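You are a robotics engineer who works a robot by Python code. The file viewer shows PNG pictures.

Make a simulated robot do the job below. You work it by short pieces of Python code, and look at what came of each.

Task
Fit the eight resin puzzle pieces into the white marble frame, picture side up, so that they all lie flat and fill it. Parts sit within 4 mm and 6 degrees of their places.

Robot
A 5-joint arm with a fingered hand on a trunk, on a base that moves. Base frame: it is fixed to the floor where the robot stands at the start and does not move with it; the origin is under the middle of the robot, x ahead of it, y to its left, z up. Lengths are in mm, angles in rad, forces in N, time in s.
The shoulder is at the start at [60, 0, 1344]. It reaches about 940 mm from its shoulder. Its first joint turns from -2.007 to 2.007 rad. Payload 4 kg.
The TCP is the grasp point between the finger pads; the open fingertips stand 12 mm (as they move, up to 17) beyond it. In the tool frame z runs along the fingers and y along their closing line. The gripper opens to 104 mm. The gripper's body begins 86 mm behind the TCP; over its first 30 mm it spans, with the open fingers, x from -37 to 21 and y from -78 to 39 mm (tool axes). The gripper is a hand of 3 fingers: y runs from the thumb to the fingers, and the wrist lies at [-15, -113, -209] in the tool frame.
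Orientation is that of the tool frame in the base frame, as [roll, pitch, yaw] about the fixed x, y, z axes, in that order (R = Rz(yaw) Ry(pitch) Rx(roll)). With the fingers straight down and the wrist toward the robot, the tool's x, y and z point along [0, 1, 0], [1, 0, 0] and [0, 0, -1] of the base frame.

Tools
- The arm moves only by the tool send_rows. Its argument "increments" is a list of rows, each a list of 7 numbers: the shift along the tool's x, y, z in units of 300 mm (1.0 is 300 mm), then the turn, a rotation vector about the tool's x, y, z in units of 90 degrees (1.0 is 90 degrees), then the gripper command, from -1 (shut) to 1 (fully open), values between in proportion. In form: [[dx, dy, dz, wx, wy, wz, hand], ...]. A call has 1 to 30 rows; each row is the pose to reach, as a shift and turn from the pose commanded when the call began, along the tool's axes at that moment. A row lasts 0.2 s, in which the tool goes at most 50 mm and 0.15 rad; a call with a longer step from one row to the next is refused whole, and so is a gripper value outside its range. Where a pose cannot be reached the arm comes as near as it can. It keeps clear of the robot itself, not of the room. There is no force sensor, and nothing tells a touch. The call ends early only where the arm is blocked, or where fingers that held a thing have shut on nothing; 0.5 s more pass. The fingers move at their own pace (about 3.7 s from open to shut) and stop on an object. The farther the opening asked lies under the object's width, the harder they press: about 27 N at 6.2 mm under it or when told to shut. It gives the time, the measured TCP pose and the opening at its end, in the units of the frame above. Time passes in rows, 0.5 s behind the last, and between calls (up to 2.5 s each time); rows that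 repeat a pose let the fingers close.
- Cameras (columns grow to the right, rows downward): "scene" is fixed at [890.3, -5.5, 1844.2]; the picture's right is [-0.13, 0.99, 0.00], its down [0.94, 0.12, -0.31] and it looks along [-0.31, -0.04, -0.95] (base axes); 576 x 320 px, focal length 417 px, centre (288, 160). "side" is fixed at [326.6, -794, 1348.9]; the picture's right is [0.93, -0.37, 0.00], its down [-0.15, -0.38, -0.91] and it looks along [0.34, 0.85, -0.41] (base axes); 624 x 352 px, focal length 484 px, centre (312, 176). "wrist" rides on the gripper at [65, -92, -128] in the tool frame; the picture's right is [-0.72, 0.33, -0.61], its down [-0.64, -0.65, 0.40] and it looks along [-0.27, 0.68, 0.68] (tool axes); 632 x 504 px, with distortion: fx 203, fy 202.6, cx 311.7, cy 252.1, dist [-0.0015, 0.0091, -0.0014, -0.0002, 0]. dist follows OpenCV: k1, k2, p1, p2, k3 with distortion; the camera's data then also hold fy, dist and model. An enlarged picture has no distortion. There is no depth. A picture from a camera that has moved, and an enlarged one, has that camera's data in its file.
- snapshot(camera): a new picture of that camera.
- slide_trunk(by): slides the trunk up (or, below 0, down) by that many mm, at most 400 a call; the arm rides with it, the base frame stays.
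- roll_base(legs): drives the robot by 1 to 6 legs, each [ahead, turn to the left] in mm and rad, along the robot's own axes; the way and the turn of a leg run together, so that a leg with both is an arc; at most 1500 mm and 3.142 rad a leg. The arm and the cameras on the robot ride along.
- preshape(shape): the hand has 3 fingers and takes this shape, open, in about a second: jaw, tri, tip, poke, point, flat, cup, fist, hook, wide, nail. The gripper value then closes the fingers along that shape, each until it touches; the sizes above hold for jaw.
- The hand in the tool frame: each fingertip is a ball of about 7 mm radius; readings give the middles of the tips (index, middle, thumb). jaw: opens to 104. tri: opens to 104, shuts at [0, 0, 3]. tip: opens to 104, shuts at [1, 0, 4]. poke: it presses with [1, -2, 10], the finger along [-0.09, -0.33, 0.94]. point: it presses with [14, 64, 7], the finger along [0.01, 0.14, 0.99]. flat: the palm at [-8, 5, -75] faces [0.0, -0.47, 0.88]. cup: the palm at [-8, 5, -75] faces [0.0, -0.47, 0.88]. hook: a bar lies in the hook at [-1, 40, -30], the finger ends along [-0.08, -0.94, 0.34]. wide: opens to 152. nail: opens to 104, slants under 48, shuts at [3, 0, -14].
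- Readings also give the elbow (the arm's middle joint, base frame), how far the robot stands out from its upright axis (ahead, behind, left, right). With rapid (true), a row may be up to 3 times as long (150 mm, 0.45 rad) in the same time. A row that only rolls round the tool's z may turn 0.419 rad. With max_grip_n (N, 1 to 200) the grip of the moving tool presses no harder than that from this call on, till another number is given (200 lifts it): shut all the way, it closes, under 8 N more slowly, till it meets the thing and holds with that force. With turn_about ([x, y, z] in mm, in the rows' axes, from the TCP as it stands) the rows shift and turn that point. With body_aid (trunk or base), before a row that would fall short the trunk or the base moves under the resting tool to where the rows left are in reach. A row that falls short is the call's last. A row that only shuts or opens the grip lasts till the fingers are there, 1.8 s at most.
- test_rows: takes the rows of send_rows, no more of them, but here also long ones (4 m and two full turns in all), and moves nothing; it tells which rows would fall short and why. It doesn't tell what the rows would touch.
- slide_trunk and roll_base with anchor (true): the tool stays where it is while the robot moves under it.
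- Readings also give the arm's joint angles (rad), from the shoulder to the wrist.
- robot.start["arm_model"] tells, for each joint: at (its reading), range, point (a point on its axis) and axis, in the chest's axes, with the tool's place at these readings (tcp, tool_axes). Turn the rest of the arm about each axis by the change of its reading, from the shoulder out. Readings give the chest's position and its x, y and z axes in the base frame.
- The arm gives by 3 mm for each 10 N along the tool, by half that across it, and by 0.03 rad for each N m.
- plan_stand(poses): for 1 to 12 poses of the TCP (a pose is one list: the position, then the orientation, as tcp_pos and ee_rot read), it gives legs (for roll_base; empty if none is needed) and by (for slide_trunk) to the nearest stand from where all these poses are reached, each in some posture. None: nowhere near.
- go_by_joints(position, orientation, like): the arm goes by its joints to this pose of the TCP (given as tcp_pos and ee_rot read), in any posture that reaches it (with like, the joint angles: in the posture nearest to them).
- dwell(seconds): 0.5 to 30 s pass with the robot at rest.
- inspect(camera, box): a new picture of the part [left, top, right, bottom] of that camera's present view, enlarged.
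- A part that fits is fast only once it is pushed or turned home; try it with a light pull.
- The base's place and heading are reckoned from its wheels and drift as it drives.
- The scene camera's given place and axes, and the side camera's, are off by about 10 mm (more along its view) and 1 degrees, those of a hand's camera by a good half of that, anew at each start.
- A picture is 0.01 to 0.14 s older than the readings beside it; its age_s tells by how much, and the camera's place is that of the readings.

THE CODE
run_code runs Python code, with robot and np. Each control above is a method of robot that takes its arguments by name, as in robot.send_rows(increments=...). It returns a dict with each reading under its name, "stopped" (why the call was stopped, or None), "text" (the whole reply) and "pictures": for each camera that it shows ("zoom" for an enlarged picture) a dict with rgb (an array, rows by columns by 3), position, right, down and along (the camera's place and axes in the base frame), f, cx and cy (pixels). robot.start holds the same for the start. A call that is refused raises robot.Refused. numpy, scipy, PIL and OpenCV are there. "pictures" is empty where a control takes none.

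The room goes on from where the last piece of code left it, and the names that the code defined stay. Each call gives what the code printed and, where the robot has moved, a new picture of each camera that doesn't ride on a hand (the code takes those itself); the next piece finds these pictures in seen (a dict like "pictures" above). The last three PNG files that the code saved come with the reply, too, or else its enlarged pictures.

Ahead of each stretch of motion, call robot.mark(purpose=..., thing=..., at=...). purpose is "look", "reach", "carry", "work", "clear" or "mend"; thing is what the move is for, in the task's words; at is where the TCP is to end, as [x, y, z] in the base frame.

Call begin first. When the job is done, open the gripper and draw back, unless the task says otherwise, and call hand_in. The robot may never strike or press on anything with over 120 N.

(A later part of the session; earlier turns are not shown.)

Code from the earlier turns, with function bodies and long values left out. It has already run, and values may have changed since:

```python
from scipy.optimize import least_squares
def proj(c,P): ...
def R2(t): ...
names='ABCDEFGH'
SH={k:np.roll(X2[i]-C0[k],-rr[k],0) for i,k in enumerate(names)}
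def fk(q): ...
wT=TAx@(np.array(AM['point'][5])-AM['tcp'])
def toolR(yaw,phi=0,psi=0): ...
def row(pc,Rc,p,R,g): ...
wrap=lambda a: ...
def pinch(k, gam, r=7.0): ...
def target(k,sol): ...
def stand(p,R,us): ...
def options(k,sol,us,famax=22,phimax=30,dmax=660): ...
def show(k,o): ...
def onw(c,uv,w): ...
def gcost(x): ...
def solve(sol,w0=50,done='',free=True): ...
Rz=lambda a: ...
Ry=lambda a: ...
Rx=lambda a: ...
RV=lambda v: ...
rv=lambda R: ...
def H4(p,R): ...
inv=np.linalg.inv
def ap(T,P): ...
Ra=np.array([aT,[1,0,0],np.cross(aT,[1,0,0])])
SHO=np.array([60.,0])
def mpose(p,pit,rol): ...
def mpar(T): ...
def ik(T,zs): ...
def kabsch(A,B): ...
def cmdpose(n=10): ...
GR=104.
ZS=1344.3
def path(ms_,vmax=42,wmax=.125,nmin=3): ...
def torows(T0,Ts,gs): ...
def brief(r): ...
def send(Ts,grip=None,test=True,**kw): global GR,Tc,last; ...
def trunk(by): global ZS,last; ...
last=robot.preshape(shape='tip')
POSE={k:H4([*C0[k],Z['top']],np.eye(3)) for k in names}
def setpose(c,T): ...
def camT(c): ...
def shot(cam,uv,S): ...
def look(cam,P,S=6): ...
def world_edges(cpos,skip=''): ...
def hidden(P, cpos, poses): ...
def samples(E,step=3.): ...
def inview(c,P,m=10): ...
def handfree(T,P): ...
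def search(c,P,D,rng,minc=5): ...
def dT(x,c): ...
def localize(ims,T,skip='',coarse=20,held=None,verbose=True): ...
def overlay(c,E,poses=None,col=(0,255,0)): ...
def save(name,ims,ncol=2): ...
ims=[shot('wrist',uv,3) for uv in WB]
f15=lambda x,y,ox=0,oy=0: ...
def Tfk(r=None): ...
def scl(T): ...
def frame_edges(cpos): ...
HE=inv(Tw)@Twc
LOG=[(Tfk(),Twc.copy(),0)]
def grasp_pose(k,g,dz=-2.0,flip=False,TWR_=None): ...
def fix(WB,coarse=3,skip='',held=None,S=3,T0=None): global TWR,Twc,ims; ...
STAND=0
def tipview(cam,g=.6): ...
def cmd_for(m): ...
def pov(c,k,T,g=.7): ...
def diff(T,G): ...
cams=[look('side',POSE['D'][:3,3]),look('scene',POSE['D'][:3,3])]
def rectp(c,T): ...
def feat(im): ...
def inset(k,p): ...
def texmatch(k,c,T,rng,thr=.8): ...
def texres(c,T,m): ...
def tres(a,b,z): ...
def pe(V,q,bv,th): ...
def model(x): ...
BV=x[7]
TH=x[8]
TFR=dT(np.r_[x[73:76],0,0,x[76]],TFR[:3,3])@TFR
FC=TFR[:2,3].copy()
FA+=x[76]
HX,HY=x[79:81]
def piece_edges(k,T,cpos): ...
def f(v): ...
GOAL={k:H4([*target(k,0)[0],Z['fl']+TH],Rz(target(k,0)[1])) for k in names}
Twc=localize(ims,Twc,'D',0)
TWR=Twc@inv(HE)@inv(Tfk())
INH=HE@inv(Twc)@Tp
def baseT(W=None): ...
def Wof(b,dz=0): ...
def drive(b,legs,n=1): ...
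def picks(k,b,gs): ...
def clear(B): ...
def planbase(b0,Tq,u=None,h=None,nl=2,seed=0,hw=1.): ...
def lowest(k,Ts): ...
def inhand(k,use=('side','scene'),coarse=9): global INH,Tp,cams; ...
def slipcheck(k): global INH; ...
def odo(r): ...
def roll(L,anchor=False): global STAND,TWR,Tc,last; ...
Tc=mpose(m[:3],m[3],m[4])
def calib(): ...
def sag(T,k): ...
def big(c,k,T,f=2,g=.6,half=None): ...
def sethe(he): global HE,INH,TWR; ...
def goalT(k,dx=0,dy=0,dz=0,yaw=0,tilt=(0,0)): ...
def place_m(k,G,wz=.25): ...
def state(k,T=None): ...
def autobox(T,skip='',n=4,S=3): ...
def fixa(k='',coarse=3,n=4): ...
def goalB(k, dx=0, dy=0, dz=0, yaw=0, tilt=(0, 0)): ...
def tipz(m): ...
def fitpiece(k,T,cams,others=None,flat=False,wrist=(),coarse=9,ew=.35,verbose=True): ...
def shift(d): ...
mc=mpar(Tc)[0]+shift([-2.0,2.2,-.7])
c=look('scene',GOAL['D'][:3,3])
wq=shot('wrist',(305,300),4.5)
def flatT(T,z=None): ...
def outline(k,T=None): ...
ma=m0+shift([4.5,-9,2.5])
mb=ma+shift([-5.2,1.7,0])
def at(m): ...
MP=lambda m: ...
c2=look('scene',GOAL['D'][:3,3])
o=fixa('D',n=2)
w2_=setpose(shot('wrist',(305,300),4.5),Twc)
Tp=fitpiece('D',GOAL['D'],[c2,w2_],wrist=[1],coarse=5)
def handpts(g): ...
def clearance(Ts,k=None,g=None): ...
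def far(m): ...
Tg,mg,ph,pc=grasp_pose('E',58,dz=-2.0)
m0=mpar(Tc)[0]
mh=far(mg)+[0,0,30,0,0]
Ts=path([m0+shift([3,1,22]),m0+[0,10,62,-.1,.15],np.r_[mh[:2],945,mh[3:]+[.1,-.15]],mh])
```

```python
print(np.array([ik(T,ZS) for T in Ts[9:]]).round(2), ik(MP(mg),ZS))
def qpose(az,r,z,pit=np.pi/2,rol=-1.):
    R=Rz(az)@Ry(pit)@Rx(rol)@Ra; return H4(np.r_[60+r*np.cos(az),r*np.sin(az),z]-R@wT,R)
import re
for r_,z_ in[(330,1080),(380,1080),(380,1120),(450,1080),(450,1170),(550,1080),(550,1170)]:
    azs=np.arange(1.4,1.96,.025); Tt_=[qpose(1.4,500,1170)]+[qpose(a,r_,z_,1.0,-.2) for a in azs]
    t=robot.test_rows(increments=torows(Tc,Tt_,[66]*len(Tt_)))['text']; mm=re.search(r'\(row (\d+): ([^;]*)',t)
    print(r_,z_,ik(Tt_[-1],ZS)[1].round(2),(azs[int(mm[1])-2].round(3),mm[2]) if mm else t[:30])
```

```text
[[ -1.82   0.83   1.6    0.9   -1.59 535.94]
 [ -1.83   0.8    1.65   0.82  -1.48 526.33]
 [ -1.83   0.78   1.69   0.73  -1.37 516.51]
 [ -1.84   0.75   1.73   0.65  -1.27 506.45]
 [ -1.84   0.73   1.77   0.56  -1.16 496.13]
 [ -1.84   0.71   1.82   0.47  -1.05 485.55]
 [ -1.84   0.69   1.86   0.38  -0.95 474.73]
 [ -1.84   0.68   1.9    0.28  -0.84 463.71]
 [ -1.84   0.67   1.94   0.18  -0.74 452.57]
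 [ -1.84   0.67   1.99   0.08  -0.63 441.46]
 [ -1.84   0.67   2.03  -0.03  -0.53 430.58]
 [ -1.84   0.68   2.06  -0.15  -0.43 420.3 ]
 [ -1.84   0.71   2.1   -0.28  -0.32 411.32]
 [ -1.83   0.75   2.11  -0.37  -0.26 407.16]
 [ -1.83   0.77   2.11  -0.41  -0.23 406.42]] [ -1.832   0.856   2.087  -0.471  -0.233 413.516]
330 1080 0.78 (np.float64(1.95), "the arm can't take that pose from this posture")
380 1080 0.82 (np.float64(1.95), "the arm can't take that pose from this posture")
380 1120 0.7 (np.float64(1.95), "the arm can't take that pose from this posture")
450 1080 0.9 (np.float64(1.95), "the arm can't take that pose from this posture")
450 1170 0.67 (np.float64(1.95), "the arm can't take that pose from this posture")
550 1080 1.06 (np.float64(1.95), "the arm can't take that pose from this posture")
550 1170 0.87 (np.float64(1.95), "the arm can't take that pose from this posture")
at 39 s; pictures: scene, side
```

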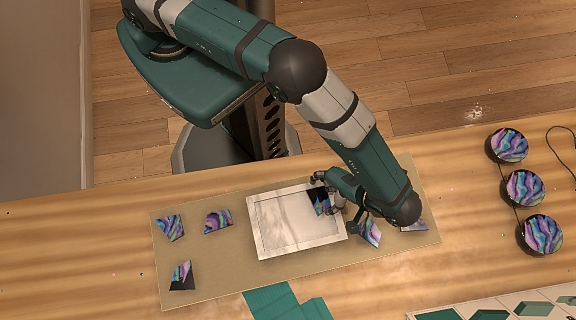

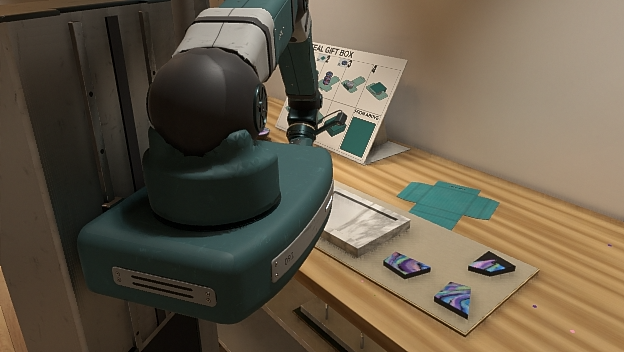

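```python
for r_,z_,pit,rol in[(500,1170,1.5,-1.27),(500,1140,1.5,-1.27),(500,1220,1.5,-1.27),(540,1170,1.5,-1.27),(450,1170,1.5,-1.27),(400,1170,1.5,-1.27),(450,1170,1.5,0),(450,1170,1.5,1.3),(330,1170,1.5,1.3),(330,1170,1.5,-1.3)]:
    azs=np.arange(1.2,1.94,.03); Tt_=[qpose(1.2,560,1170)]+[qpose(a,r_,z_,pit,rol) for a in azs]
    t=robot.test_rows(increments=torows(Tc,Tt_,[66]*len(Tt_)))['text']; mm=re.search(r'\(row (\d+): ([^;]*)',t)
    print(r_,z_,pit,rol,ik(Tt_[-1],ZS).round(2),(azs[int(mm[1])-2].round(3),mm[2],(Tt_[int(mm[1])-1]@HE)[:3,3].round(),t[:90]) if mm else t[:21])
```

```text
500 1170 1.5 -1.27 [ -1.92   0.76   1.75   0.56  -1.27 501.96] (np.float64(1.92), "the arm can't take that pose from this posture", array([ 217.,  450., 1094.]), "would fall short: row 1, 23, 24, 25, 26 (row 1: the arm can't take that pose from this pos")
500 1140 1.5 -1.27 [ -1.92   0.83   1.74   0.51  -1.27 505.49] (np.float64(1.92), "the arm can't take that pose from this posture", array([ 217.,  450., 1094.]), "would fall short: row 1, 25, 26 (row 1: the arm can't take that pose from this posture; sh")
500 1220 1.5 -1.27 [ -1.92   0.66   1.76   0.65  -1.27 500.03] (np.float64(1.92), "the arm can't take that pose from this posture", array([ 217.,  450., 1094.]), "would fall short: row 1, 23, 24, 25, 26 (row 1: the arm can't take that pose from this pos")
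540 1170 1.5 -1.27 [ -1.92   0.84   1.58   0.65  -1.27 541.81] (np.float64(1.92), "the arm can't take that pose from this posture", array([ 217.,  450., 1094.]), "would fall short: row 1, 25, 26 (row 1: the arm can't take that pose from this posture; sh")
450 1170 1.5 -1.27 [ -1.92   0.67   1.95   0.46  -1.27 452.18] (np.float64(1.92), "the arm can't take that pose from this posture", array([ 217.,  450., 1094.]), "would fall short: row 1, 23, 24, 25, 26 (row 1: the arm can't take that pose from this pos")
400 1170 1.5 -1.27 [ -1.92   0.59   2.13   0.36  -1.27 402.45] (np.float64(1.92), "the arm can't take that pose from this posture", array([ 217.,  450., 1094.]), "would fall short: row 1, 23, 24, 25, 26 (row 1: the arm can't take that pose from this pos")
450 1170 1.5 0 [ -1.92   0.67   1.95   0.46  -0.   452.18] (np.float64(1.92), "the arm can't take that pose from this posture", array([ 217.,  450., 1094.]), "would fall short: row 1, 23, 24, 25, 26 (row 1: the arm can't take that pose from this pos")
450 1170 1.5 1.3 [ -1.92   0.67   1.95   0.46   1.3  452.18] (np.float64(1.92), "the arm can't take that pose from this posture", array([ 217.,  450., 1094.]), 'would fall short: row 1, 2, 3, 4, 5, 6, 7, 8, 9, 10, 11, 12, 13, 14, 15, 16, 17, 18, 19, 2')
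330 1170 1.5 1.3 [ -1.92   0.48   2.36   0.23   1.3  332.96] (np.float64(1.92), "the arm can't take that pose from this posture", array([ 217.,  450., 1094.]), 'would fall short: row 1, 2, 3, 4, 5, 6, 7, 8, 9, 10, 11, 12, 13, 14, 15, 16, 17, 18, 19, 2')
330 1170 1.5 -1.3 [ -1.92   0.48   2.36   0.23  -1.3  332.96] (np.float64(1.92), "the arm can't take that pose from this posture", array([ 217.,  450., 1094.]), "would fall short: row 1, 23, 24, 25, 26 (row 1: the arm can't take that pose from this pos")
at 39 s; pictures: scene, side
```

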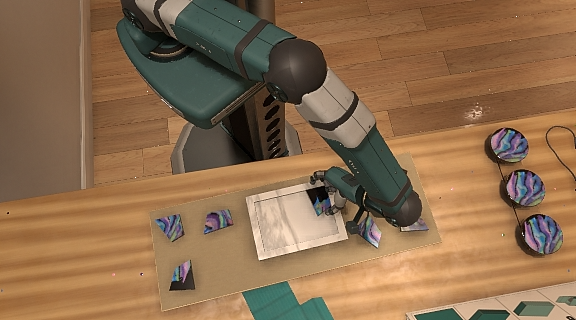

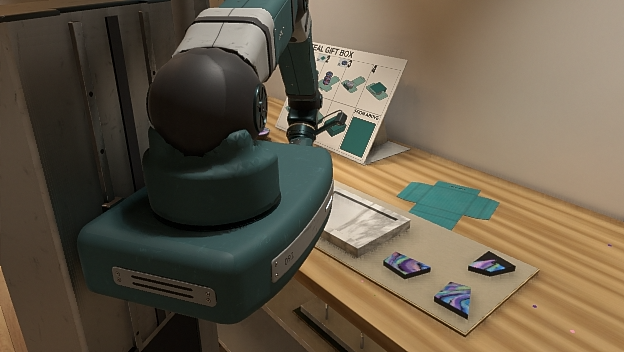

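```python
def swing(m,a): return np.r_[SHO+R2(a)@(m[:2]-SHO),m[2:]]
def tst(Ts,g=70): return robot.test_rows(increments=torows(Tc,Ts,[g]*len(Ts)))['text'].split('\n')[0]
mh=swing(far(mg),-.025)+[0,0,22,0,0]
Ts=path([m0+shift([3,1,22]),m0+[0,10,56,-.1,.15],np.r_[swing(mh,-.015)[:2],935,mh[3:]+[.1,-.15]],mh]); clearance(Ts,g=72)
t=tst(Ts+[MP(mh+(far(mg)-mh)*s_) for s_ in(.33,.66,1)]); print(t)
if t.startswith('every'):
    send(Ts,grip=[66,66]+[72]*(len(Ts)-2))
    o=fixa(); print(mpar(Tfk())[0]-grasp_pose('E',58)[1]); save('a.png',o+[tipview('scene')],3)
```

```text
lowest over laid pieces [6, 33, 38, 37, 36, 34, 32, 30, 28, 26, 26, 25, 25, 25, 25, 26, 26, 26, 26, 25, 23, 20, 12, 3, -4]
would fall short: row 15, 16, 17, 18, 19, 20, 21, 22, 23, 24, 25, 26, 27, 28 (row 15: the arm would meet the robot's body; short by 2.0 mm and 0.052 rad; another posture of the arm reaches the last pose; with body_aid the robot looks for a place from which the rows are in reach)
at 39 s; pictures: scene, side
```

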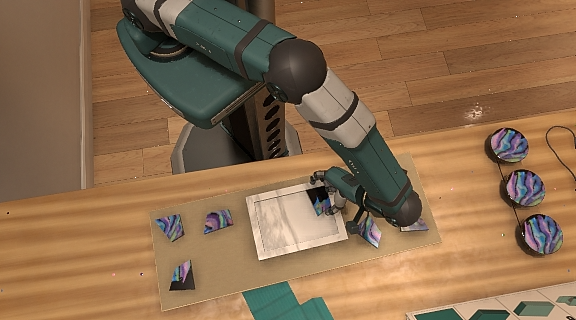

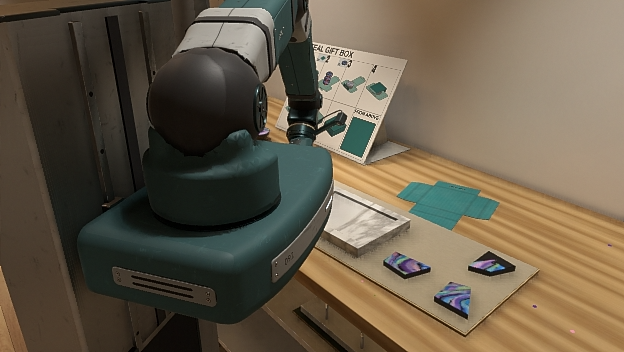

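```python
print(np.array([ik(T,ZS) for T in Ts[12:17]]).round(2))
for a in(-.04,-.06,-.08):
    Ts=path([m0+shift([3,1,22]),m0+[0,10,56,-.1,.15],np.r_[swing(mh,a)[:2],935,mh[3:]+[.1,-.15]],mh])
    t=tst(Ts+[MP(mh+(far(mg)-mh)*s_) for s_ in(.33,.66,1)]); print(a,t)
    if t.startswith('every'): break
clearance(Ts,g=72)
if t.startswith('every'):
    send(Ts,grip=[66,66]+[72]*(len(Ts)-2))
    o=fixa(); print(mpar(Tfk())[0]-grasp_pose('E',58)[1]); save('a.png',o+[tipview('scene')],3)
```

```text
[[ -1.81   0.78   1.7    0.68  -1.33 513.44]
 [ -1.81   0.76   1.74   0.6   -1.22 503.78]
 [ -1.81   0.74   1.78   0.52  -1.12 493.86]
 [ -1.81   0.72   1.82   0.43  -1.02 483.71]
 [ -1.81   0.71   1.86   0.34  -0.92 473.35]]
-0.04 every row is in reach
 lowest over laid pieces [6, 33, 38, 38, 36, 34, 32, 30, 28, 27, 26, 25, 25, 25, 25, 26, 26, 26, 26, 25, 24, 20, 13, 3, -4]
{'stopped': None, 't': 44.6, 'tcp_pos': [610.5, 141.1, 883.1], 'gripper_width': 71.7, 'fingertips': [[0.0, 42.4, 3.9], [-8.9, -4.1, -47.0], [-0.4, -43.6, 2.7]], 'joint angles': [-1.806, 0.794, 0.0, 2.112, 0.0, -0.433, -0.23], 'robot x, y, heading': [347.5, -278.2, -0.691], 'chest position': [350.3, -275.6, 1215.2]}
 fk-cmd [ 0.984 -2.021 -1.108] [0.    0.002 0.003]
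 coarse [1. 1. 0.] 0.0
 coarse [ 0. -1.  0.] 0.0
 localize n 467 med 0.33 inl 0.94
 vision-pred [-0.562 -0.792 -0.096] [-0.002  0.012 -0.   ]
[12.389  2.575 20.912  0.006  0.004]
at 45 s; pictures: scene, side, a.png
```

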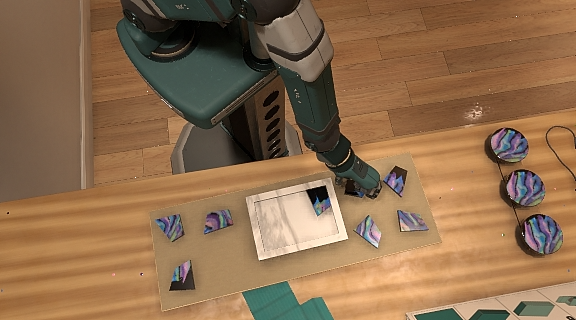

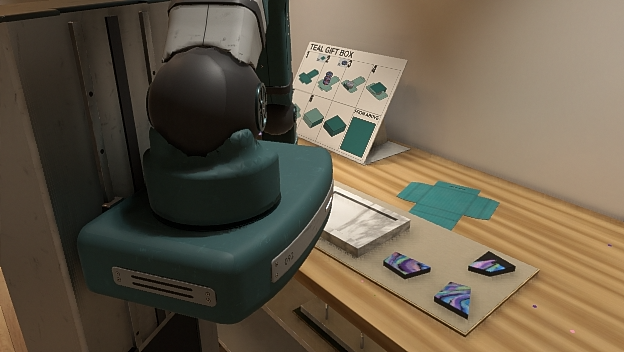

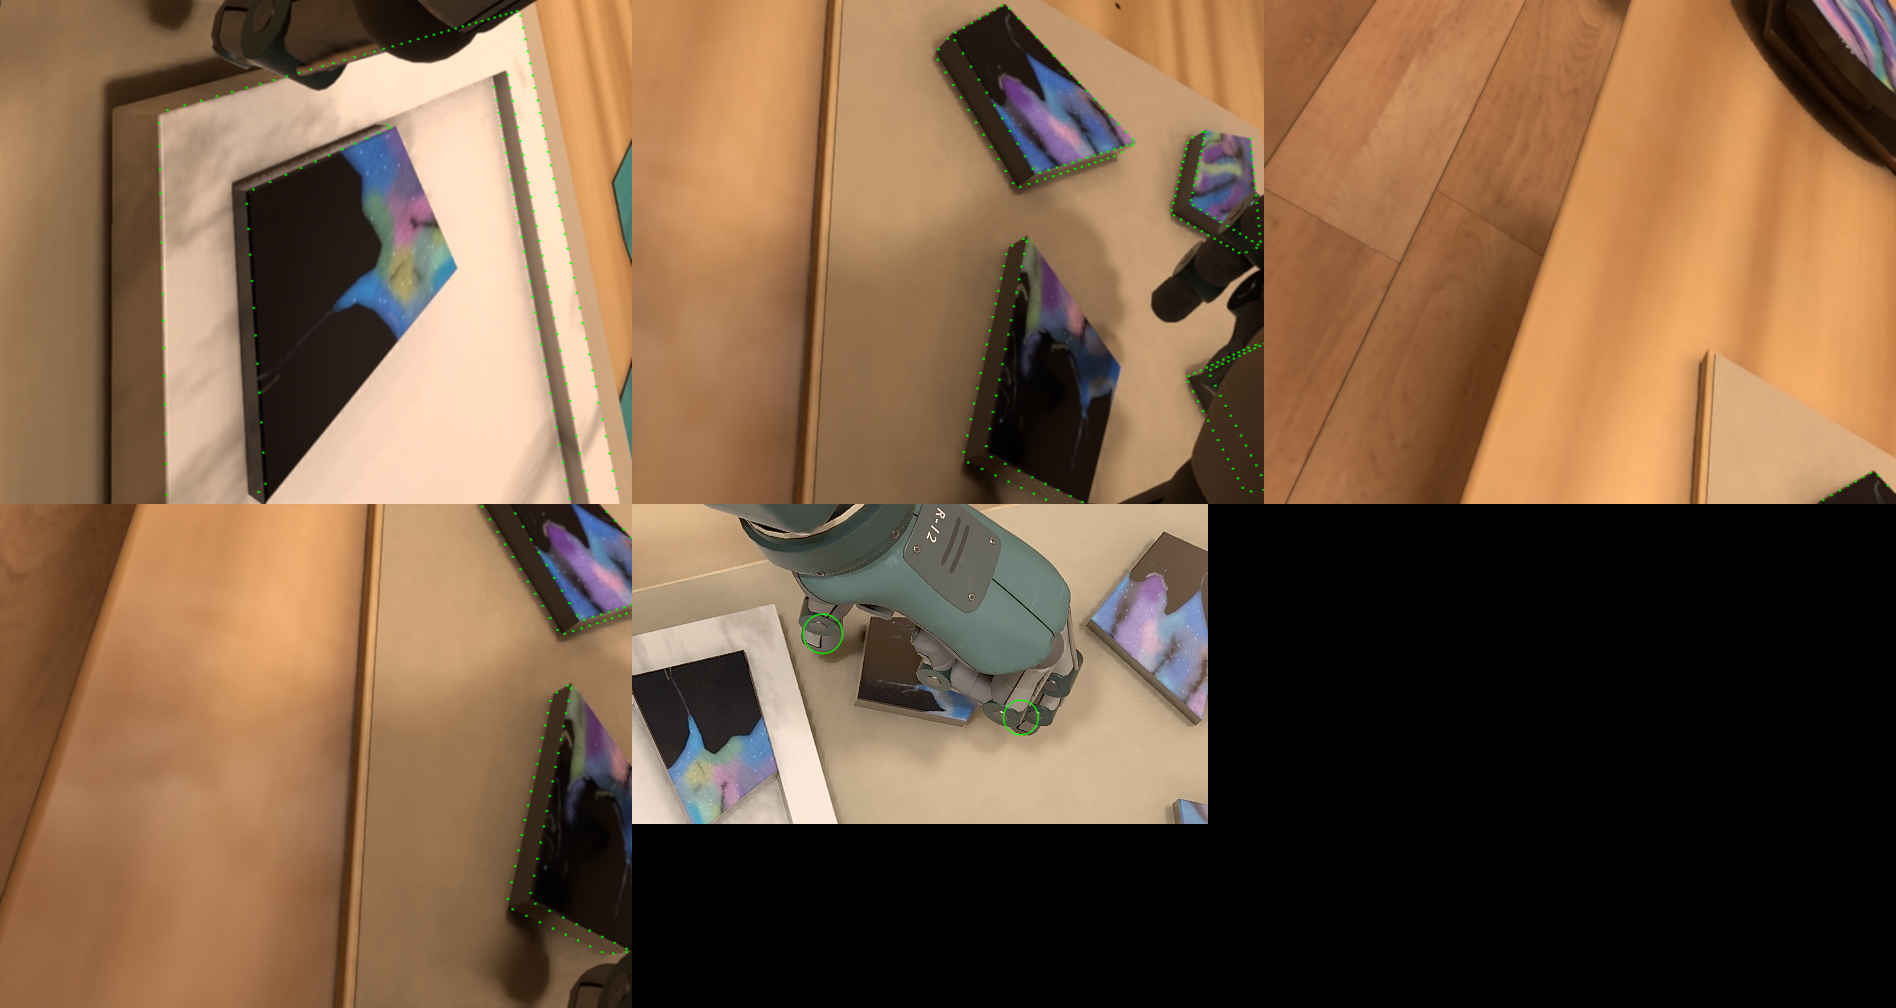

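```python
def hidden(P,cpos,poses):
    h=np.zeros(len(P),bool)
    for k,T in poses.items():
        Ti=inv(T); a=ap(Ti,P); d=ap(Ti,cpos)-a; V=SH[k]; E=np.roll(V,-1,0)-V; N=np.c_[-E[:,1],E[:,0]]; N/=np.linalg.norm(N,axis=1)[:,None]
        Nn=np.r_[np.c_[N,np.zeros(4)],[[0,0,1],[0,0,-1]]]; hh=np.r_[(N*V).sum(1),-BV,TH]-.15
        den=d@Nn.T; t=(hh-a@Nn.T)/np.where(abs(den)<1e-9,1e-9,den)
        h|=np.maximum(np.where(den<0,t,-9).max(1),0)<np.where(den>0,t,9).min(1)
    Ti=inv(TFR); a=ap(Ti,P); d=ap(Ti,cpos)-a; x=a-d*(a[:,2]/d[:,2])[:,None]
    h|=(a[:,2]<-.5)&(abs(x[:,0])<78.5)&(abs(x[:,1])<108.5)&~((abs(x[:,0])<HX-.3)&(abs(x[:,1])<HY-.3)&(abs(a[:,0])<HX+1)&(abs(a[:,1])<HY+1))
    return h
def refix(skip='',held=None):
    global Twc,TWR
    T=localize(ims,Twc,skip,0,held); print((T@inv(HE))[:3,3]-(Twc@inv(HE))[:3,3]); Twc=T; TWR=Twc@inv(HE)@inv(Tfk()); LOG[-1]=(Tfk(),Twc.copy(),STAND)
refix()
def pick(k,g,dz=-2.0,via=8):
    global INH
    Tg,mg,ph,pc=grasp_pose(k,g,dz); mc=cmd_for(mg); print(' phi',round(ph,1),'w',round(pc['w'],1),'fa',round(pc['fa'],1))
    Ts=path([mc+[0,0,via,0,0],mc],vmax=9); send(Ts,grip=pc['w']+9)
    o=fixa(n=3); Tw=Twc@inv(HE); print(' err(tool)',(Tw[:3,3]-Tg[:3,3])@Tg[:3,:3],'dz',Tw[2,3]-Tg[2,3],'tips in piece',ap(inv(POSE[k])@Tw,last['fingertips'])[[0,2]].round(1).tolist())
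    return o,Tw[:3,3]-Tg[:3,3]
def close(k,use=('scene',),F=3):
    global INH
    send([Tc],grip=0,max_grip_n=F)
    o=fixa(k='',n=3) if False else fix(autobox(TWR@Tfk()@HE,k,3),3,k,(k,inv(TWR@Tfk()@HE)@POSE[k])); INH=HE@inv(Twc)@POSE[k]
    o2=inhand(k,use); print(*diff(Tp,POSE[k])); return o+o2
o,err=pick('E',58,via=0)
if np.linalg.norm(err[:2])<2 and abs(err[2])<1: o=close('E')
save('a.png',o,3)
```

```text
localize n 543 med 0.32 inl 0.93
[ 0.215  0.112 -0.443]
 phi -7.7 w 54.0 fa 13.6
{'stopped': None, 't': 45.9, 'tcp_pos': [599.1, 147.6, 860.9], 'gripper_width': 63.0, 'fingertips': [[-0.3, 38.1, 4.4], [-8.9, -4.1, -47.0], [0.0, -38.8, 2.6]], 'joint angles': [-1.833, 0.853, 0.0, 2.087, 0.0, -0.466, -0.23], 'robot x, y, heading': [347.5, -278.2, -0.691], 'chest position': [350.3, -275.7, 1215.2]}
 fk-cmd [ 0.251 -2.396 -0.8  ] [0.002 0.002 0.002]
 coarse [-1.  1.  0.] -0.15
 coarse [1. 0. 0.] 0.0
 localize n 390 med 0.26 inl 0.91
 vision-pred [ 0.321 -0.467 -0.224] [-0.001 -0.    -0.002]
 err(tool) [ 0.374 -0.39  -0.146] dz 0.0918963785915139 tips in piece [[10.9, 34.9, -2.3], [-9.4, -39.3, -1.0]]
{'stopped': None, 't': 47.2, 'tcp_pos': [599.1, 147.5, 861.1], 'gripper_width': 51.0, 'fingertips': [[-0.4, 31.7, 3.7], [-8.9, -3.3, -50.5], [0.6, -34.8, 3.1]], 'joint angles': [-1.833, 0.853, 0.0, 2.087, 0.0, -0.466, -0.23], 'robot x, y, heading': [347.5, -278.2, -0.691], 'chest position': [350.3, -275.7, 1215.2]}
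 fk-cmd [ 0.251 -2.396 -0.8  ] [0.002 0.002 0.002]
 coarse [-1. -1.  0.] 0.3
 coarse [1. 1. 0.] -0.4
 localize n 315 med 0.24 inl 0.91
 vision-pred [-0.009 -0.111 -0.051] [ 0.001  0.    -0.001]
 fit E edges [78, 89] tex [20, 45] med [0.21, 0.09] sd [0.03 0.06 0.06] [0.23 0.22 0.17]
 slip(tool) [ 0.077 -0.116 -0.04 ] [-0.003 -0.206  0.029]
 tips in piece [[9.4, 28.7, -1.7], [-8.8, -35.3, -1.7]] [-5.964 -6.405]
d(frame axes) [-0.134 -0.046  0.029] deg [-0.115 -0.171 -0.029]
at 47 s; pictures: scene, side, a.png
```

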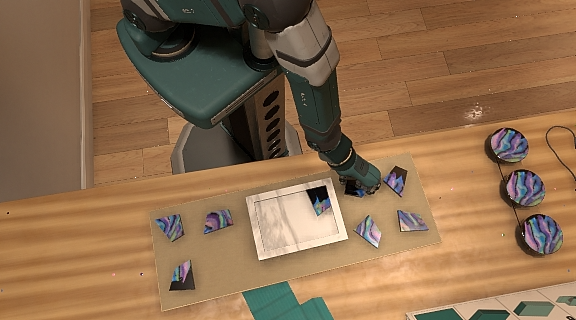

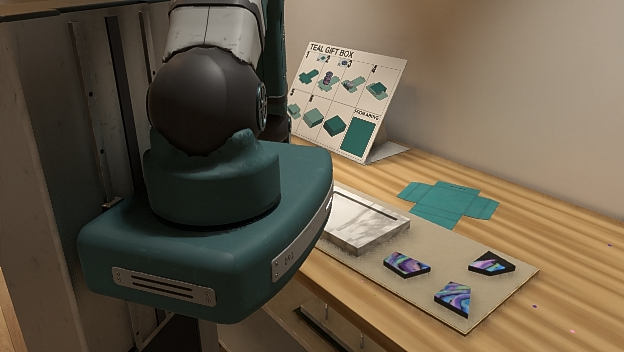

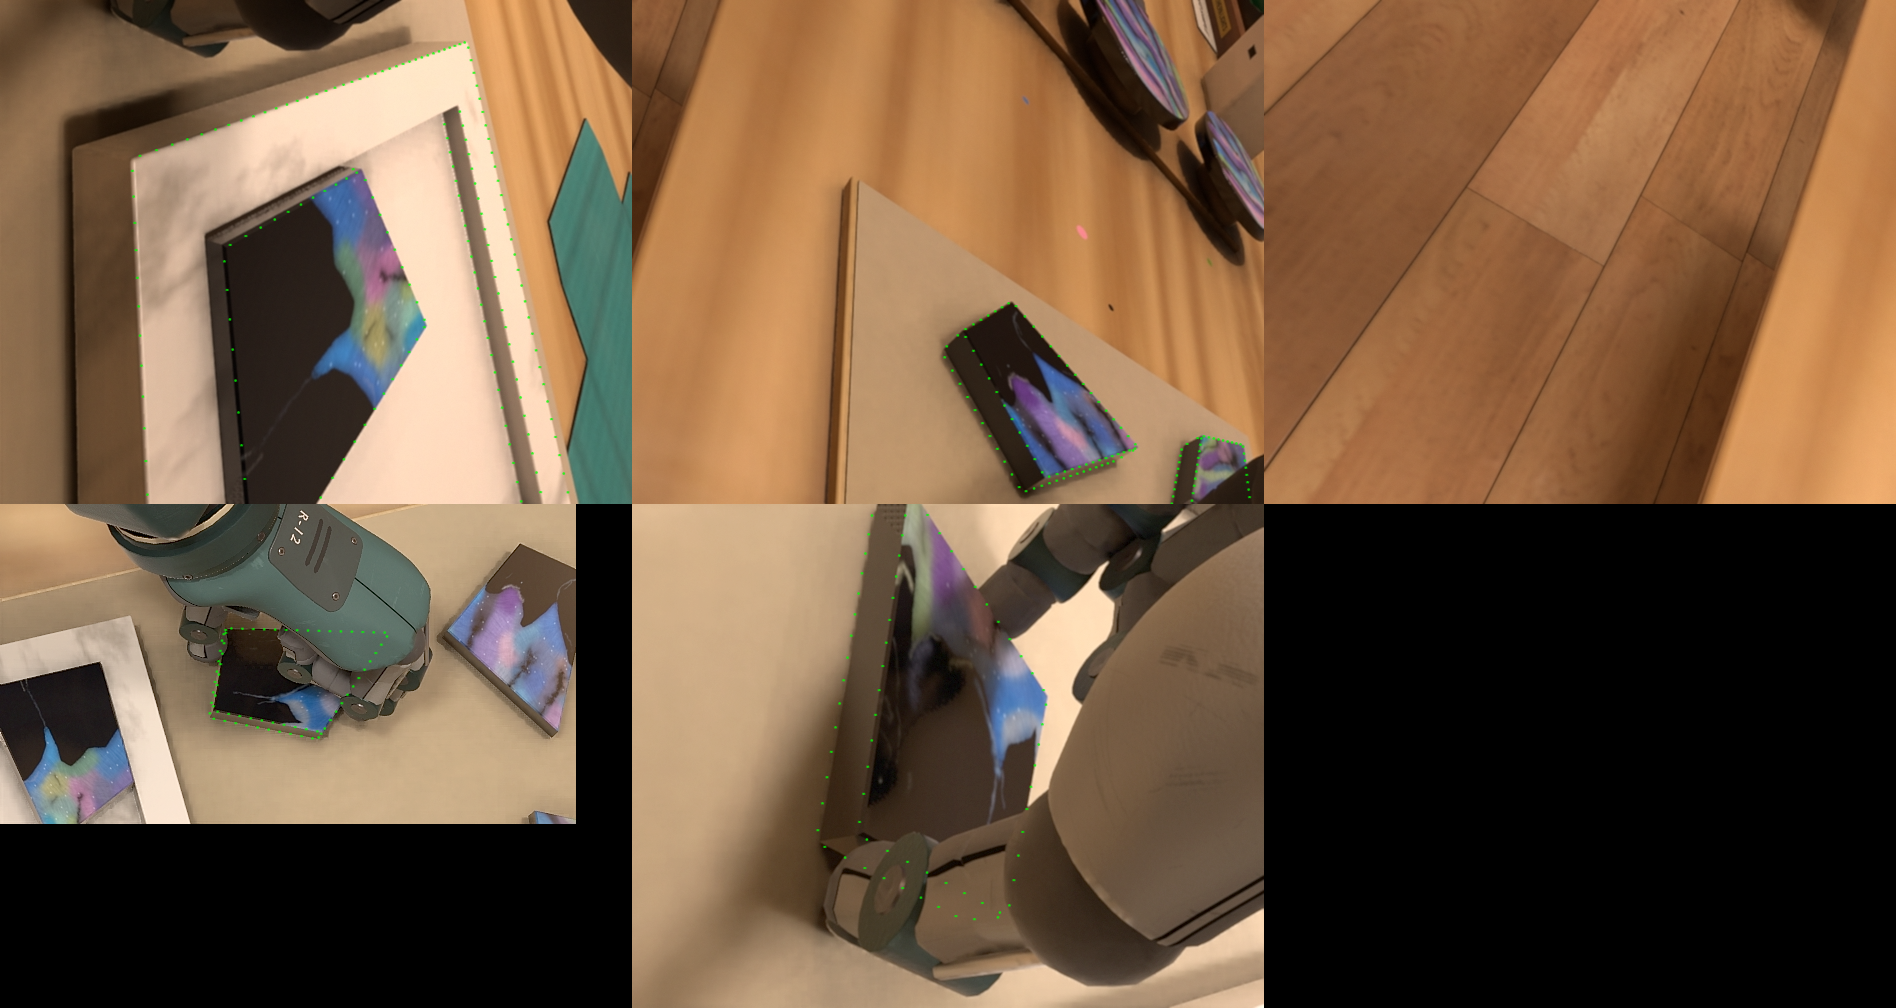

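```python
OPT={(k,0):options(k,0,-415,famax=20,phimax=32,dmax=665) for k in names}
solve(0,w0=40,done='DE',free=False)
b0=baseT(); Tq=GOAL['E']@inv(INH); print(b0,np.round(stand(Tq[:3,3],Tq[:3,:3],-410)))
for u,h in[(-415,-70),(-415,-100)]:
    L,b1=planbase(b0,Tq,u=u,h=h); picks('H',b1,[168,174]); picks('B',b1,[176,180,184]); picks('G',b1,[224,228])
L,b1=planbase(b0,Tq,nl=1)
```

```text
sol 0 23.28061115474948
H g 166 ph 32 fa 8 mg 19 w 43 R | pick az 21 d 653 w 133 fl 1 | place az -59 d 633 w 735 fl 0
F g 314 ph -6 fa 10 mg 10 w 59 T | pick az -54 d 479 w 742 fl 0 | place az -14 d 279 w 106 fl 0
B g 176 ph -32 fa 15 mg 25 w 45 L | pick az -39 d 636 w 109 fl 1 | place az 46 d 478 w -506 fl 0
A g 14 ph 8 fa 10 mg 11 w 59 T | pick az 24 d 316 w -498 fl 0 | place az 5 d 328 w -35 fl 0
C g 188 ph -10 fa 14 mg 12 w 56 T | pick az -5 d 625 w -235 fl 1 | place az 5 d 271 w -65 fl 0
G g 228 ph -18 fa 14 mg 12 w 58 T | pick az 26 d 651 w -62 fl 1 | place az -4 d 326 w 14 fl 0
[-420.515 -161.64    -1.005] [-17. 282.  37.   0.]
legs [[-29.171, -0.963], [-228.234, 0.741]] -> base [-417.   89.] -70.3 clear [ 28.  38. 381.] q [ -0.94   0.73   2.48  -0.73  -0.21 297.4 ]
  H 168 ph 49.2 fa 10.2 mg 20.5 w 43.1 R [ -1.8    1.78   0.21   2.18  -2.06 747.55] place [-47. 397. 480.   0.]
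  H 174 ph 37.6 fa 18.2 mg 23.7 w 43.7 R [ -1.8    1.75   0.21   2.08  -2.24 715.4 ] place [-47. 424. 485.   0.]
  B 176 ph -24.0 fa 15.2 mg 25.3 w 44.9 L [ -0.67   1.14   1.37   1.39   2.51 584.69] place [  53.  584. -632.    0.]
  B 180 ph -29.3 fa 9.9 mg 23.1 w 44.5 L [ -0.66   1.18   1.31   1.46   2.4  596.36] place [  52.  558. -612.    0.]
  B 184 ph -35.5 fa 6.2 mg 20.9 w 44.4 L [ -0.64   1.24   1.22   1.55   2.28 611.75] place [  52.  529. -591.    0.]
  G 224 ph -24.4 fa 18.3 mg 14.4 w 58.0 T [ -1.5    1.26   1.1    1.54   2.5  631.1 ] place [-14. 325. 102.   0.]
  G 228 ph -29.7 fa 13.8 mg 11.7 w 57.8 T [ -1.49   1.31   1.02   1.62   2.39 642.3 ] place [-15. 318. 112.   0.]
legs [[-55.04, -0.584], [-211.057, -0.155]] -> base [-415.  100.] -99.9 clear [ 40.  66. 383.] q [ -1.45   0.74   2.39  -0.65  -0.21 324.68]
  H 168 ph 43.9 fa 10.2 mg 20.5 w 43.1 R [ -2.27   1.75   0.21   2.14  -2.14 753.95] place [-50. 436. 522.   0.]
  H 174 ph 33.8 fa 18.2 mg 23.7 w 43.7 R [ -2.27   1.73   0.21   2.05  -2.31 725.93] place [-50. 463. 528.   0.]
  B 176 ph -22.8 fa 15.2 mg 25.3 w 44.9 L [ -1.2    1.2    1.23   1.46   2.54 610.39] place [  54.  607. -658.    0.]
  B 180 ph -27.9 fa 9.9 mg 23.1 w 44.5 L [ -1.19   1.24   1.16   1.53   2.43 621.11] place [  53.  581. -638.    0.]
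  B 184 ph -33.8 fa 6.2 mg 20.9 w 44.4 L [ -1.18   1.3    1.07   1.62   2.31 635.21] place [  53.  553. -618.    0.]
  G 224 ph -26.7 fa 18.3 mg 14.4 w 58.0 T [ -1.98   1.37   0.87   1.68   2.45 660.51] place [-16. 326. 122.   0.]
  G 228 ph -32.3 fa 13.8 mg 11.7 w 57.8 T [ -1.97   1.44   0.75   1.78   2.34 673.06] place [-17. 318. 131.   0.]
legs [[-351.28, -0.025]] -> base [-605.  137.] -59.1 clear [ 81. 158. 408.] q [ -0.74   0.89   1.87  -0.28  -0.21 471.19]
at 47 s; pictures: none, as the robot has not moved
```

```python
def w2o(p): return [float(a) for a in ap(odo(last)@inv(TWR),p)]
REFC=setpose(cams[-1],HE); INHREF=INH.copy()
robot.mark(purpose='carry',thing='resin puzzle piece',at=w2o(Tq[:3,3]))
m0=mpar(Tc)[0]; m1=swing(m0,-.2)+[0,-55,62,0,0]
Ts=path([swing(m0,-.01)+[0,0,14,0,0],swing(m0,-.06)+[0,-5,52,0,0],m1],vmax=28); clearance(Ts,'E')
send(Ts); c=slipcheck('E'); INH=INHREF.copy()
o=fixa('E',n=3); o2=inhand('E',('scene',),coarse=4); save('a.png',o+o2,3)
b0=baseT(); Tq=GOAL['E']@inv(INH); L,b1=planbase(b0,Tq,u=-420,h=-100)
```

```text
lowest over laid pieces [-20, -2, 16, 25, 30, 33, 34]
{'stopped': None, 't': 49.1, 'tcp_pos': [650.8, 55.3, 923.8], 'gripper_width': 50.4, 'fingertips': [[0.4, 31.2, 4.6], [-8.2, -3.8, -52.8], [-0.4, -34.3, 3.1]], 'joint angles': [-1.642, 0.609, 0.0, 2.33, 0.0, -0.468, -0.227], 'robot x, y, heading': [347.5, -278.2, -0.691], 'chest position': [350.3, -275.6, 1215.2]}
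 fk-cmd [-0.987 -2.078 -0.41 ] [-0.002  0.004  0.003]
 n 53 0.17 slip(tool) [ 0.403 -0.128  0.043] [-0.086  0.737 -0.905]
 tips in piece [[9.5, 28.2, -2.6], [-7.9, -34.9, -1.5]]
 coarse [-1. -1.  0.] -0.15
 coarse [1. 0. 0.] 0.0
 localize n 597 med 0.26 inl 0.96
 vision-pred [-0.138  0.987  0.926] [-0.003  0.002  0.   ]
 fit E edges [84, 88] tex [19, 47] med [0.18, 0.08] sd [0.04 0.05 0.05] [0.21 0.2  0.15]
 slip(tool) [0.462 0.022 0.091] [ 0.341  0.427 -0.467]
 tips in piece [[9.3, 28.2, -2.4], [-7.6, -35.1, -1.6]] [-5.467 -6.161]
legs [[-66.489, -0.567], [-207.44, -0.172]] -> base [-420.  109.] -99.9 clear [ 45.  71. 385.] q [ -1.44   0.75   2.37  -0.65  -0.22 329.95]
at 49 s; pictures: scene, side, a.png
```

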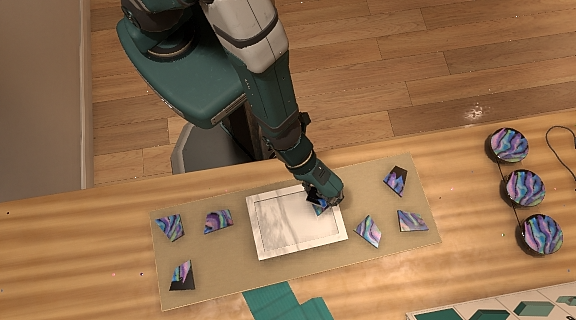

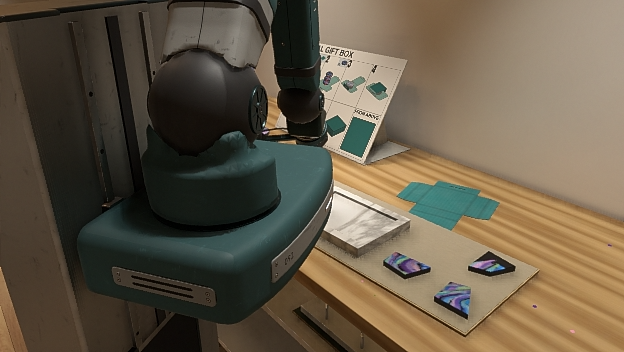

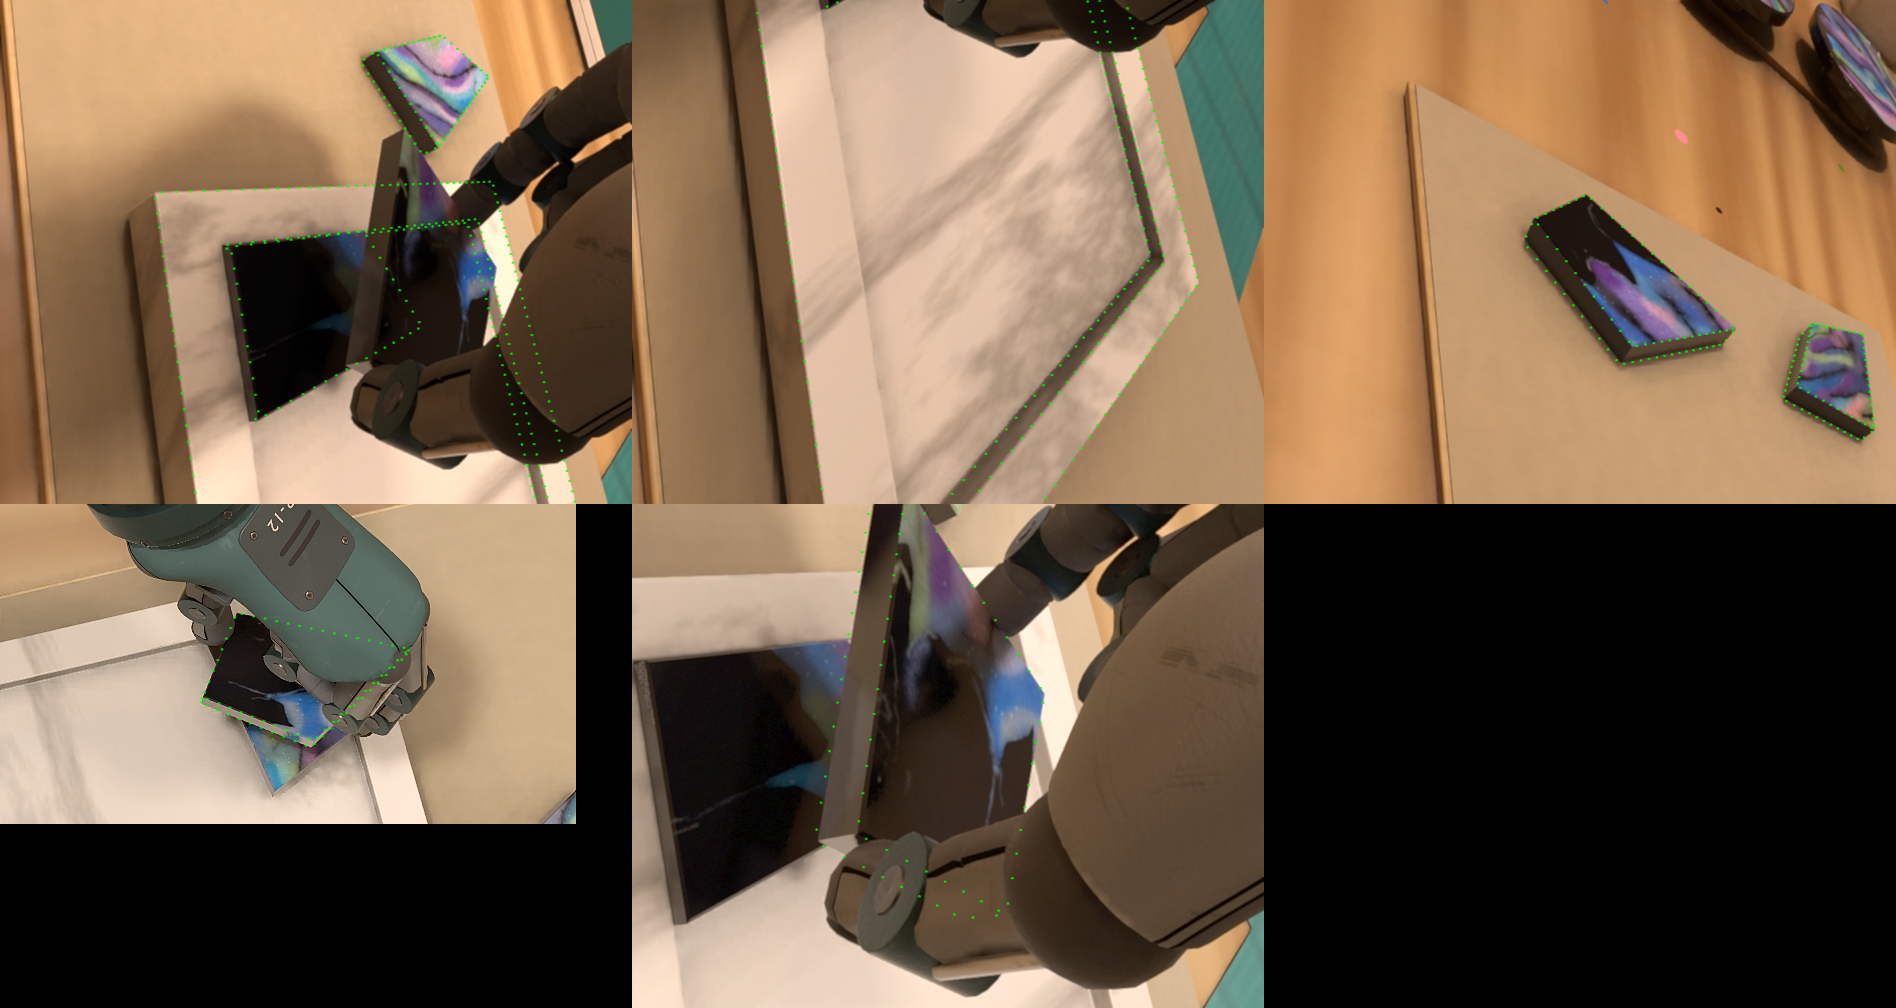

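```python
def roll(L,anchor=False):
    global last,TWR,STAND,Tc
    r0=last; b0=baseT(); b=drive(b0,L); p=Tfk()[:3,3]; dz=ap(TWR,p)[2]-p[2]
    last=robot.roll_base(legs=[[float(a),float(t)] for a,t in L],**({'anchor':True} if anchor else {})); brief(last); STAND+=1
    TWR=Wof(b0,dz)@inv(odo(r0))@odo(last)
    print(' planned',b,'odometry',baseT())
    if last['stopped']: print(last['text'])
    if anchor or last['stopped']:
        m,e=mpar(inv(odo(last))@cmdpose()[0]); Tc=MP(m); print(' cmd',m,e,'fk',mpar(Tfk())[0])
roll(L)
o=fixa('E',coarse=16,n=3); o2=inhand('E',('side','scene'),coarse=4); save('a.png',o+o2,3); print(baseT())
m=place_m('E',goalB('E',1.5,1.5,13))
```

```text
{'stopped': None, 't': 52.7, 'tcp_pos': [702.4, 37.7, 922.9], 'gripper_width': 50.3, 'fingertips': [[0.5, 32.6, 3.9], [-8.2, -3.8, -52.8], [0.1, -33.6, 2.7]], 'joint angles': [-1.641, 0.611, 0.0, 2.33, 0.0, -0.466, -0.229], 'robot x, y, heading': [257.4, -20.5, -1.397], 'chest position': [257.5, -19.7, 1215.5]}
 planned [-419.998  108.539   -1.744] odometry [-425.817  112.065   -1.711]
 coarse [-2.  2.  0.] 0.0
 coarse [0. 1. 0.] 0.40000000000000013
 localize n 633 med 0.28 inl 0.87
 vision-pred [ 2.659 -2.543  0.052] [ 0.001  0.006 -0.007]
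 fit E edges [88, 71, 89] tex [61, 6, 55] med [0.27, 0.1] sd [0.03 0.03 0.02] [0.07 0.11 0.07]
 slip(tool) [ 0.178 -0.004 -0.32 ] [0.65  0.259 0.364]
 tips in piece [[9.5, 29.6, -1.6], [-7.4, -34.4, -2.0]] [-6.814 -5.428]
[-423.382  112.124   -1.719]
 plan d(frame axes) [ 1.498  1.549 12.995] deg [-0.233 -0.01  -0.004] q [ -1.41   0.71   2.38  -0.64  -0.23 325.8 ]
at 53 s; pictures: scene, side, a.png
```

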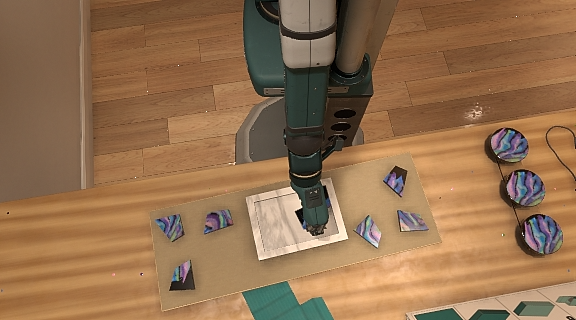

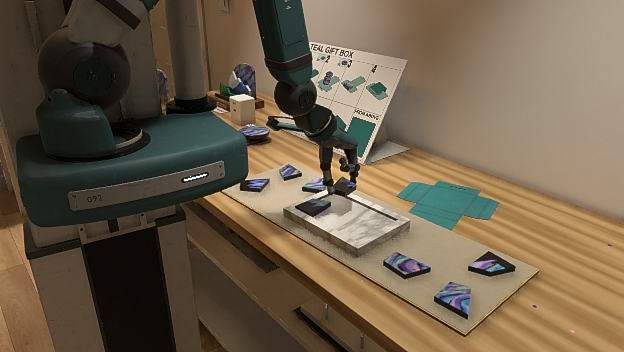

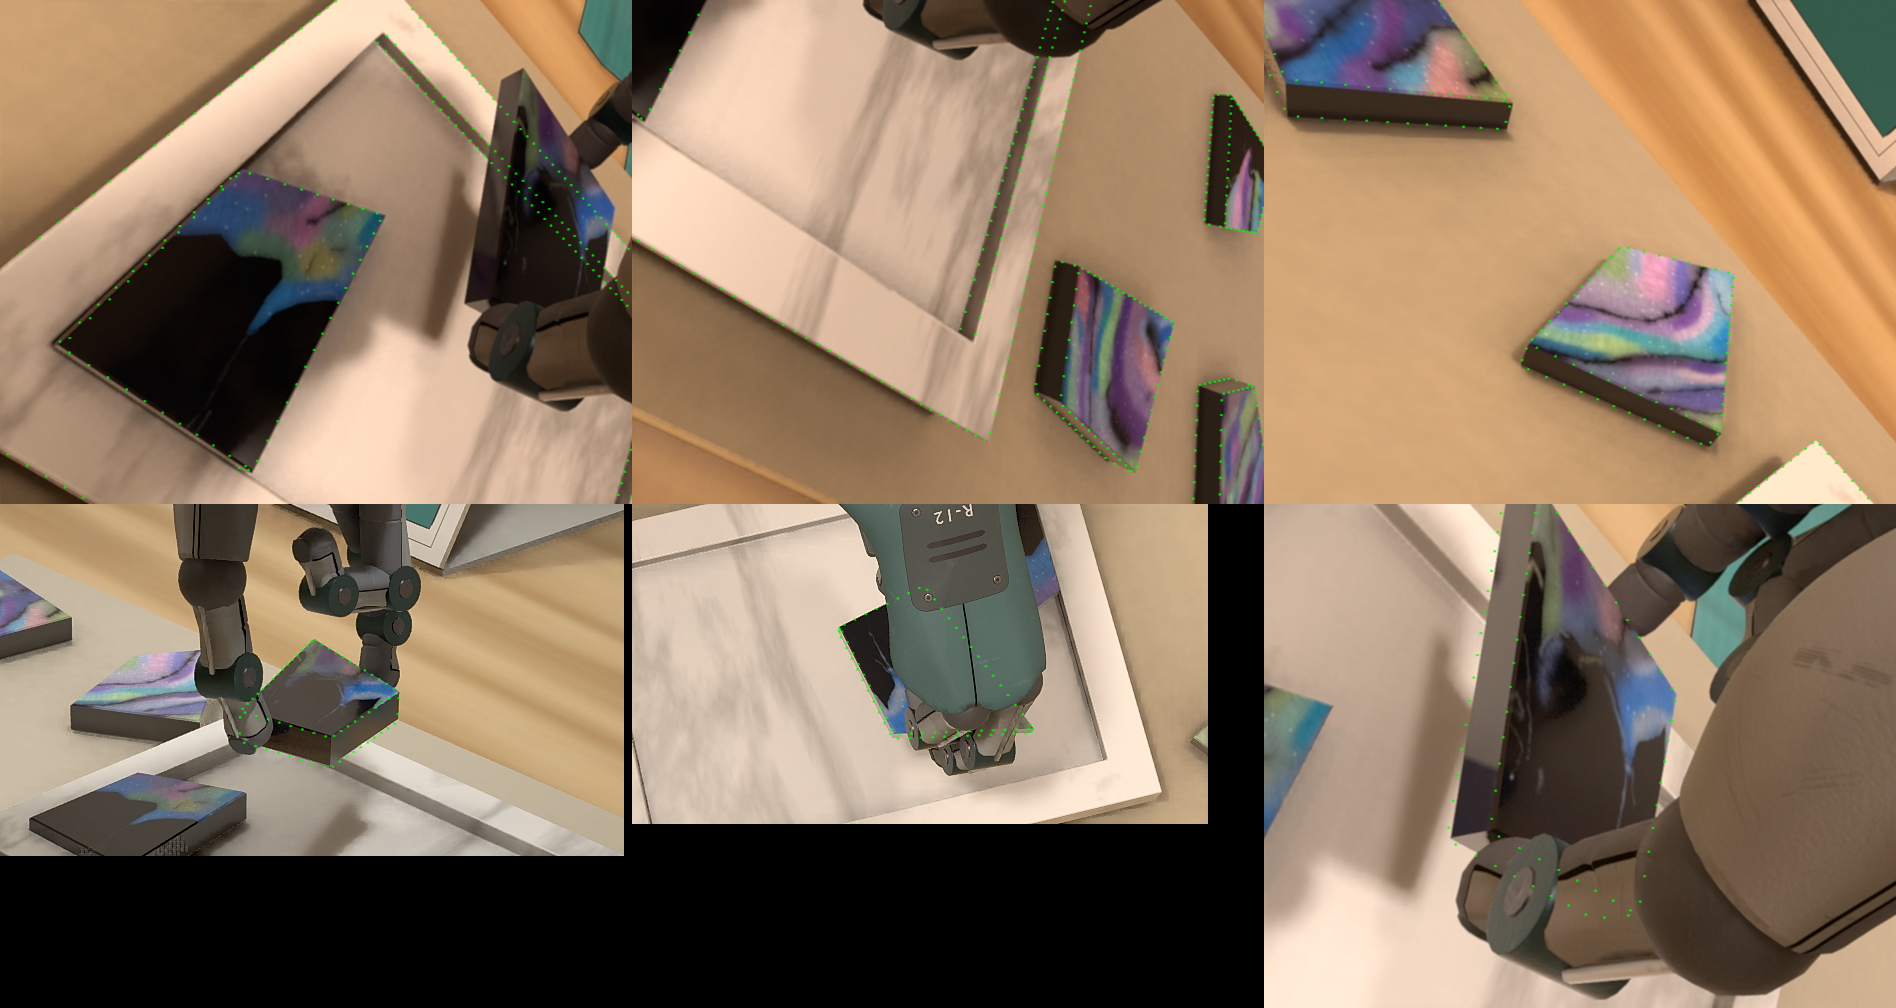

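```python
mc=cmd_for(m); Ts=path([mc+[0,0,26,0,0],mc],vmax=32); clearance(Ts,'E'); send(Ts)
o=fixa('E',n=3); state('E'); o2=inhand('E',('side','scene'),coarse=3); state('E'); save('a.png',o+o2,3)
s1=shot('side',(190,100),3); s2=shot('scene',(345,60),3); save('b.png',[(255*(c['rgb']/255)**.6).astype(np.uint8) for c in(s1,s2)])
```

```text
lowest over laid pieces [34, 32, 28, 20, 9, 2]
{'stopped': None, 't': 54.2, 'tcp_pos': [692.4, -63.6, 891.2], 'gripper_width': 50.7, 'fingertips': [[0.5, 32.6, 3.9], [-8.2, -3.8, -52.8], [0.1, -33.6, 2.7]], 'joint angles': [-1.412, 0.705, 0.0, 2.388, 0.0, -0.642, -0.234], 'robot x, y, heading': [257.4, -20.5, -1.397], 'chest position': [257.7, -19.6, 1215.5]}
 fk-cmd [-0.336 -3.28  -0.619] [0.002 0.002 0.002]
 coarse [1. 1. 0.] 0.3
 coarse [-1. -1.  0.] -0.4
 localize n 499 med 0.29 inl 0.88
 vision-pred [-0.224  0.224 -0.335] [-0.002 -0.001  0.   ]
 now d(frame axes) [ 1.126  1.829 13.587] deg [-0.445 -0.028  0.117]
 corners(BL,TL,TR,BR) [[1.1, 1.7, 13.5], [1.1, 1.8, 13.4], [1.2, 1.8, 13.8], [1.2, 1.7, 13.7]]
 tips xy [[1.1, -72.7], [-64.1, -60.7]] tip bottoms over floor [17.1 15.7]
 fit E edges [103, 55, 61] tex [60, 51] med [0.4, 0.17] sd [0.03 0.03 0.02] [0.08 0.13 0.08]
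 slip(tool) [-0.094  0.324  0.272] [ 0.098  0.145 -0.035]
 tips in piece [[9.3, 29.3, -1.3], [-7.6, -34.7, -1.8]] [-6.468 -5.724]
 now d(frame axes) [ 1.426  1.637 13.341] deg [-0.284  0.046  0.141]
 corners(BL,TL,TR,BR) [[1.4, 1.5, 13.3], [1.4, 1.7, 13.2], [1.5, 1.6, 13.4], [1.5, 1.5, 13.5]]
 tips xy [[1.1, -72.7], [-64.1, -60.7]] tip bottoms over floor [17.1 15.7]
at 54 s; pictures: scene, side, a.png, b.png
```

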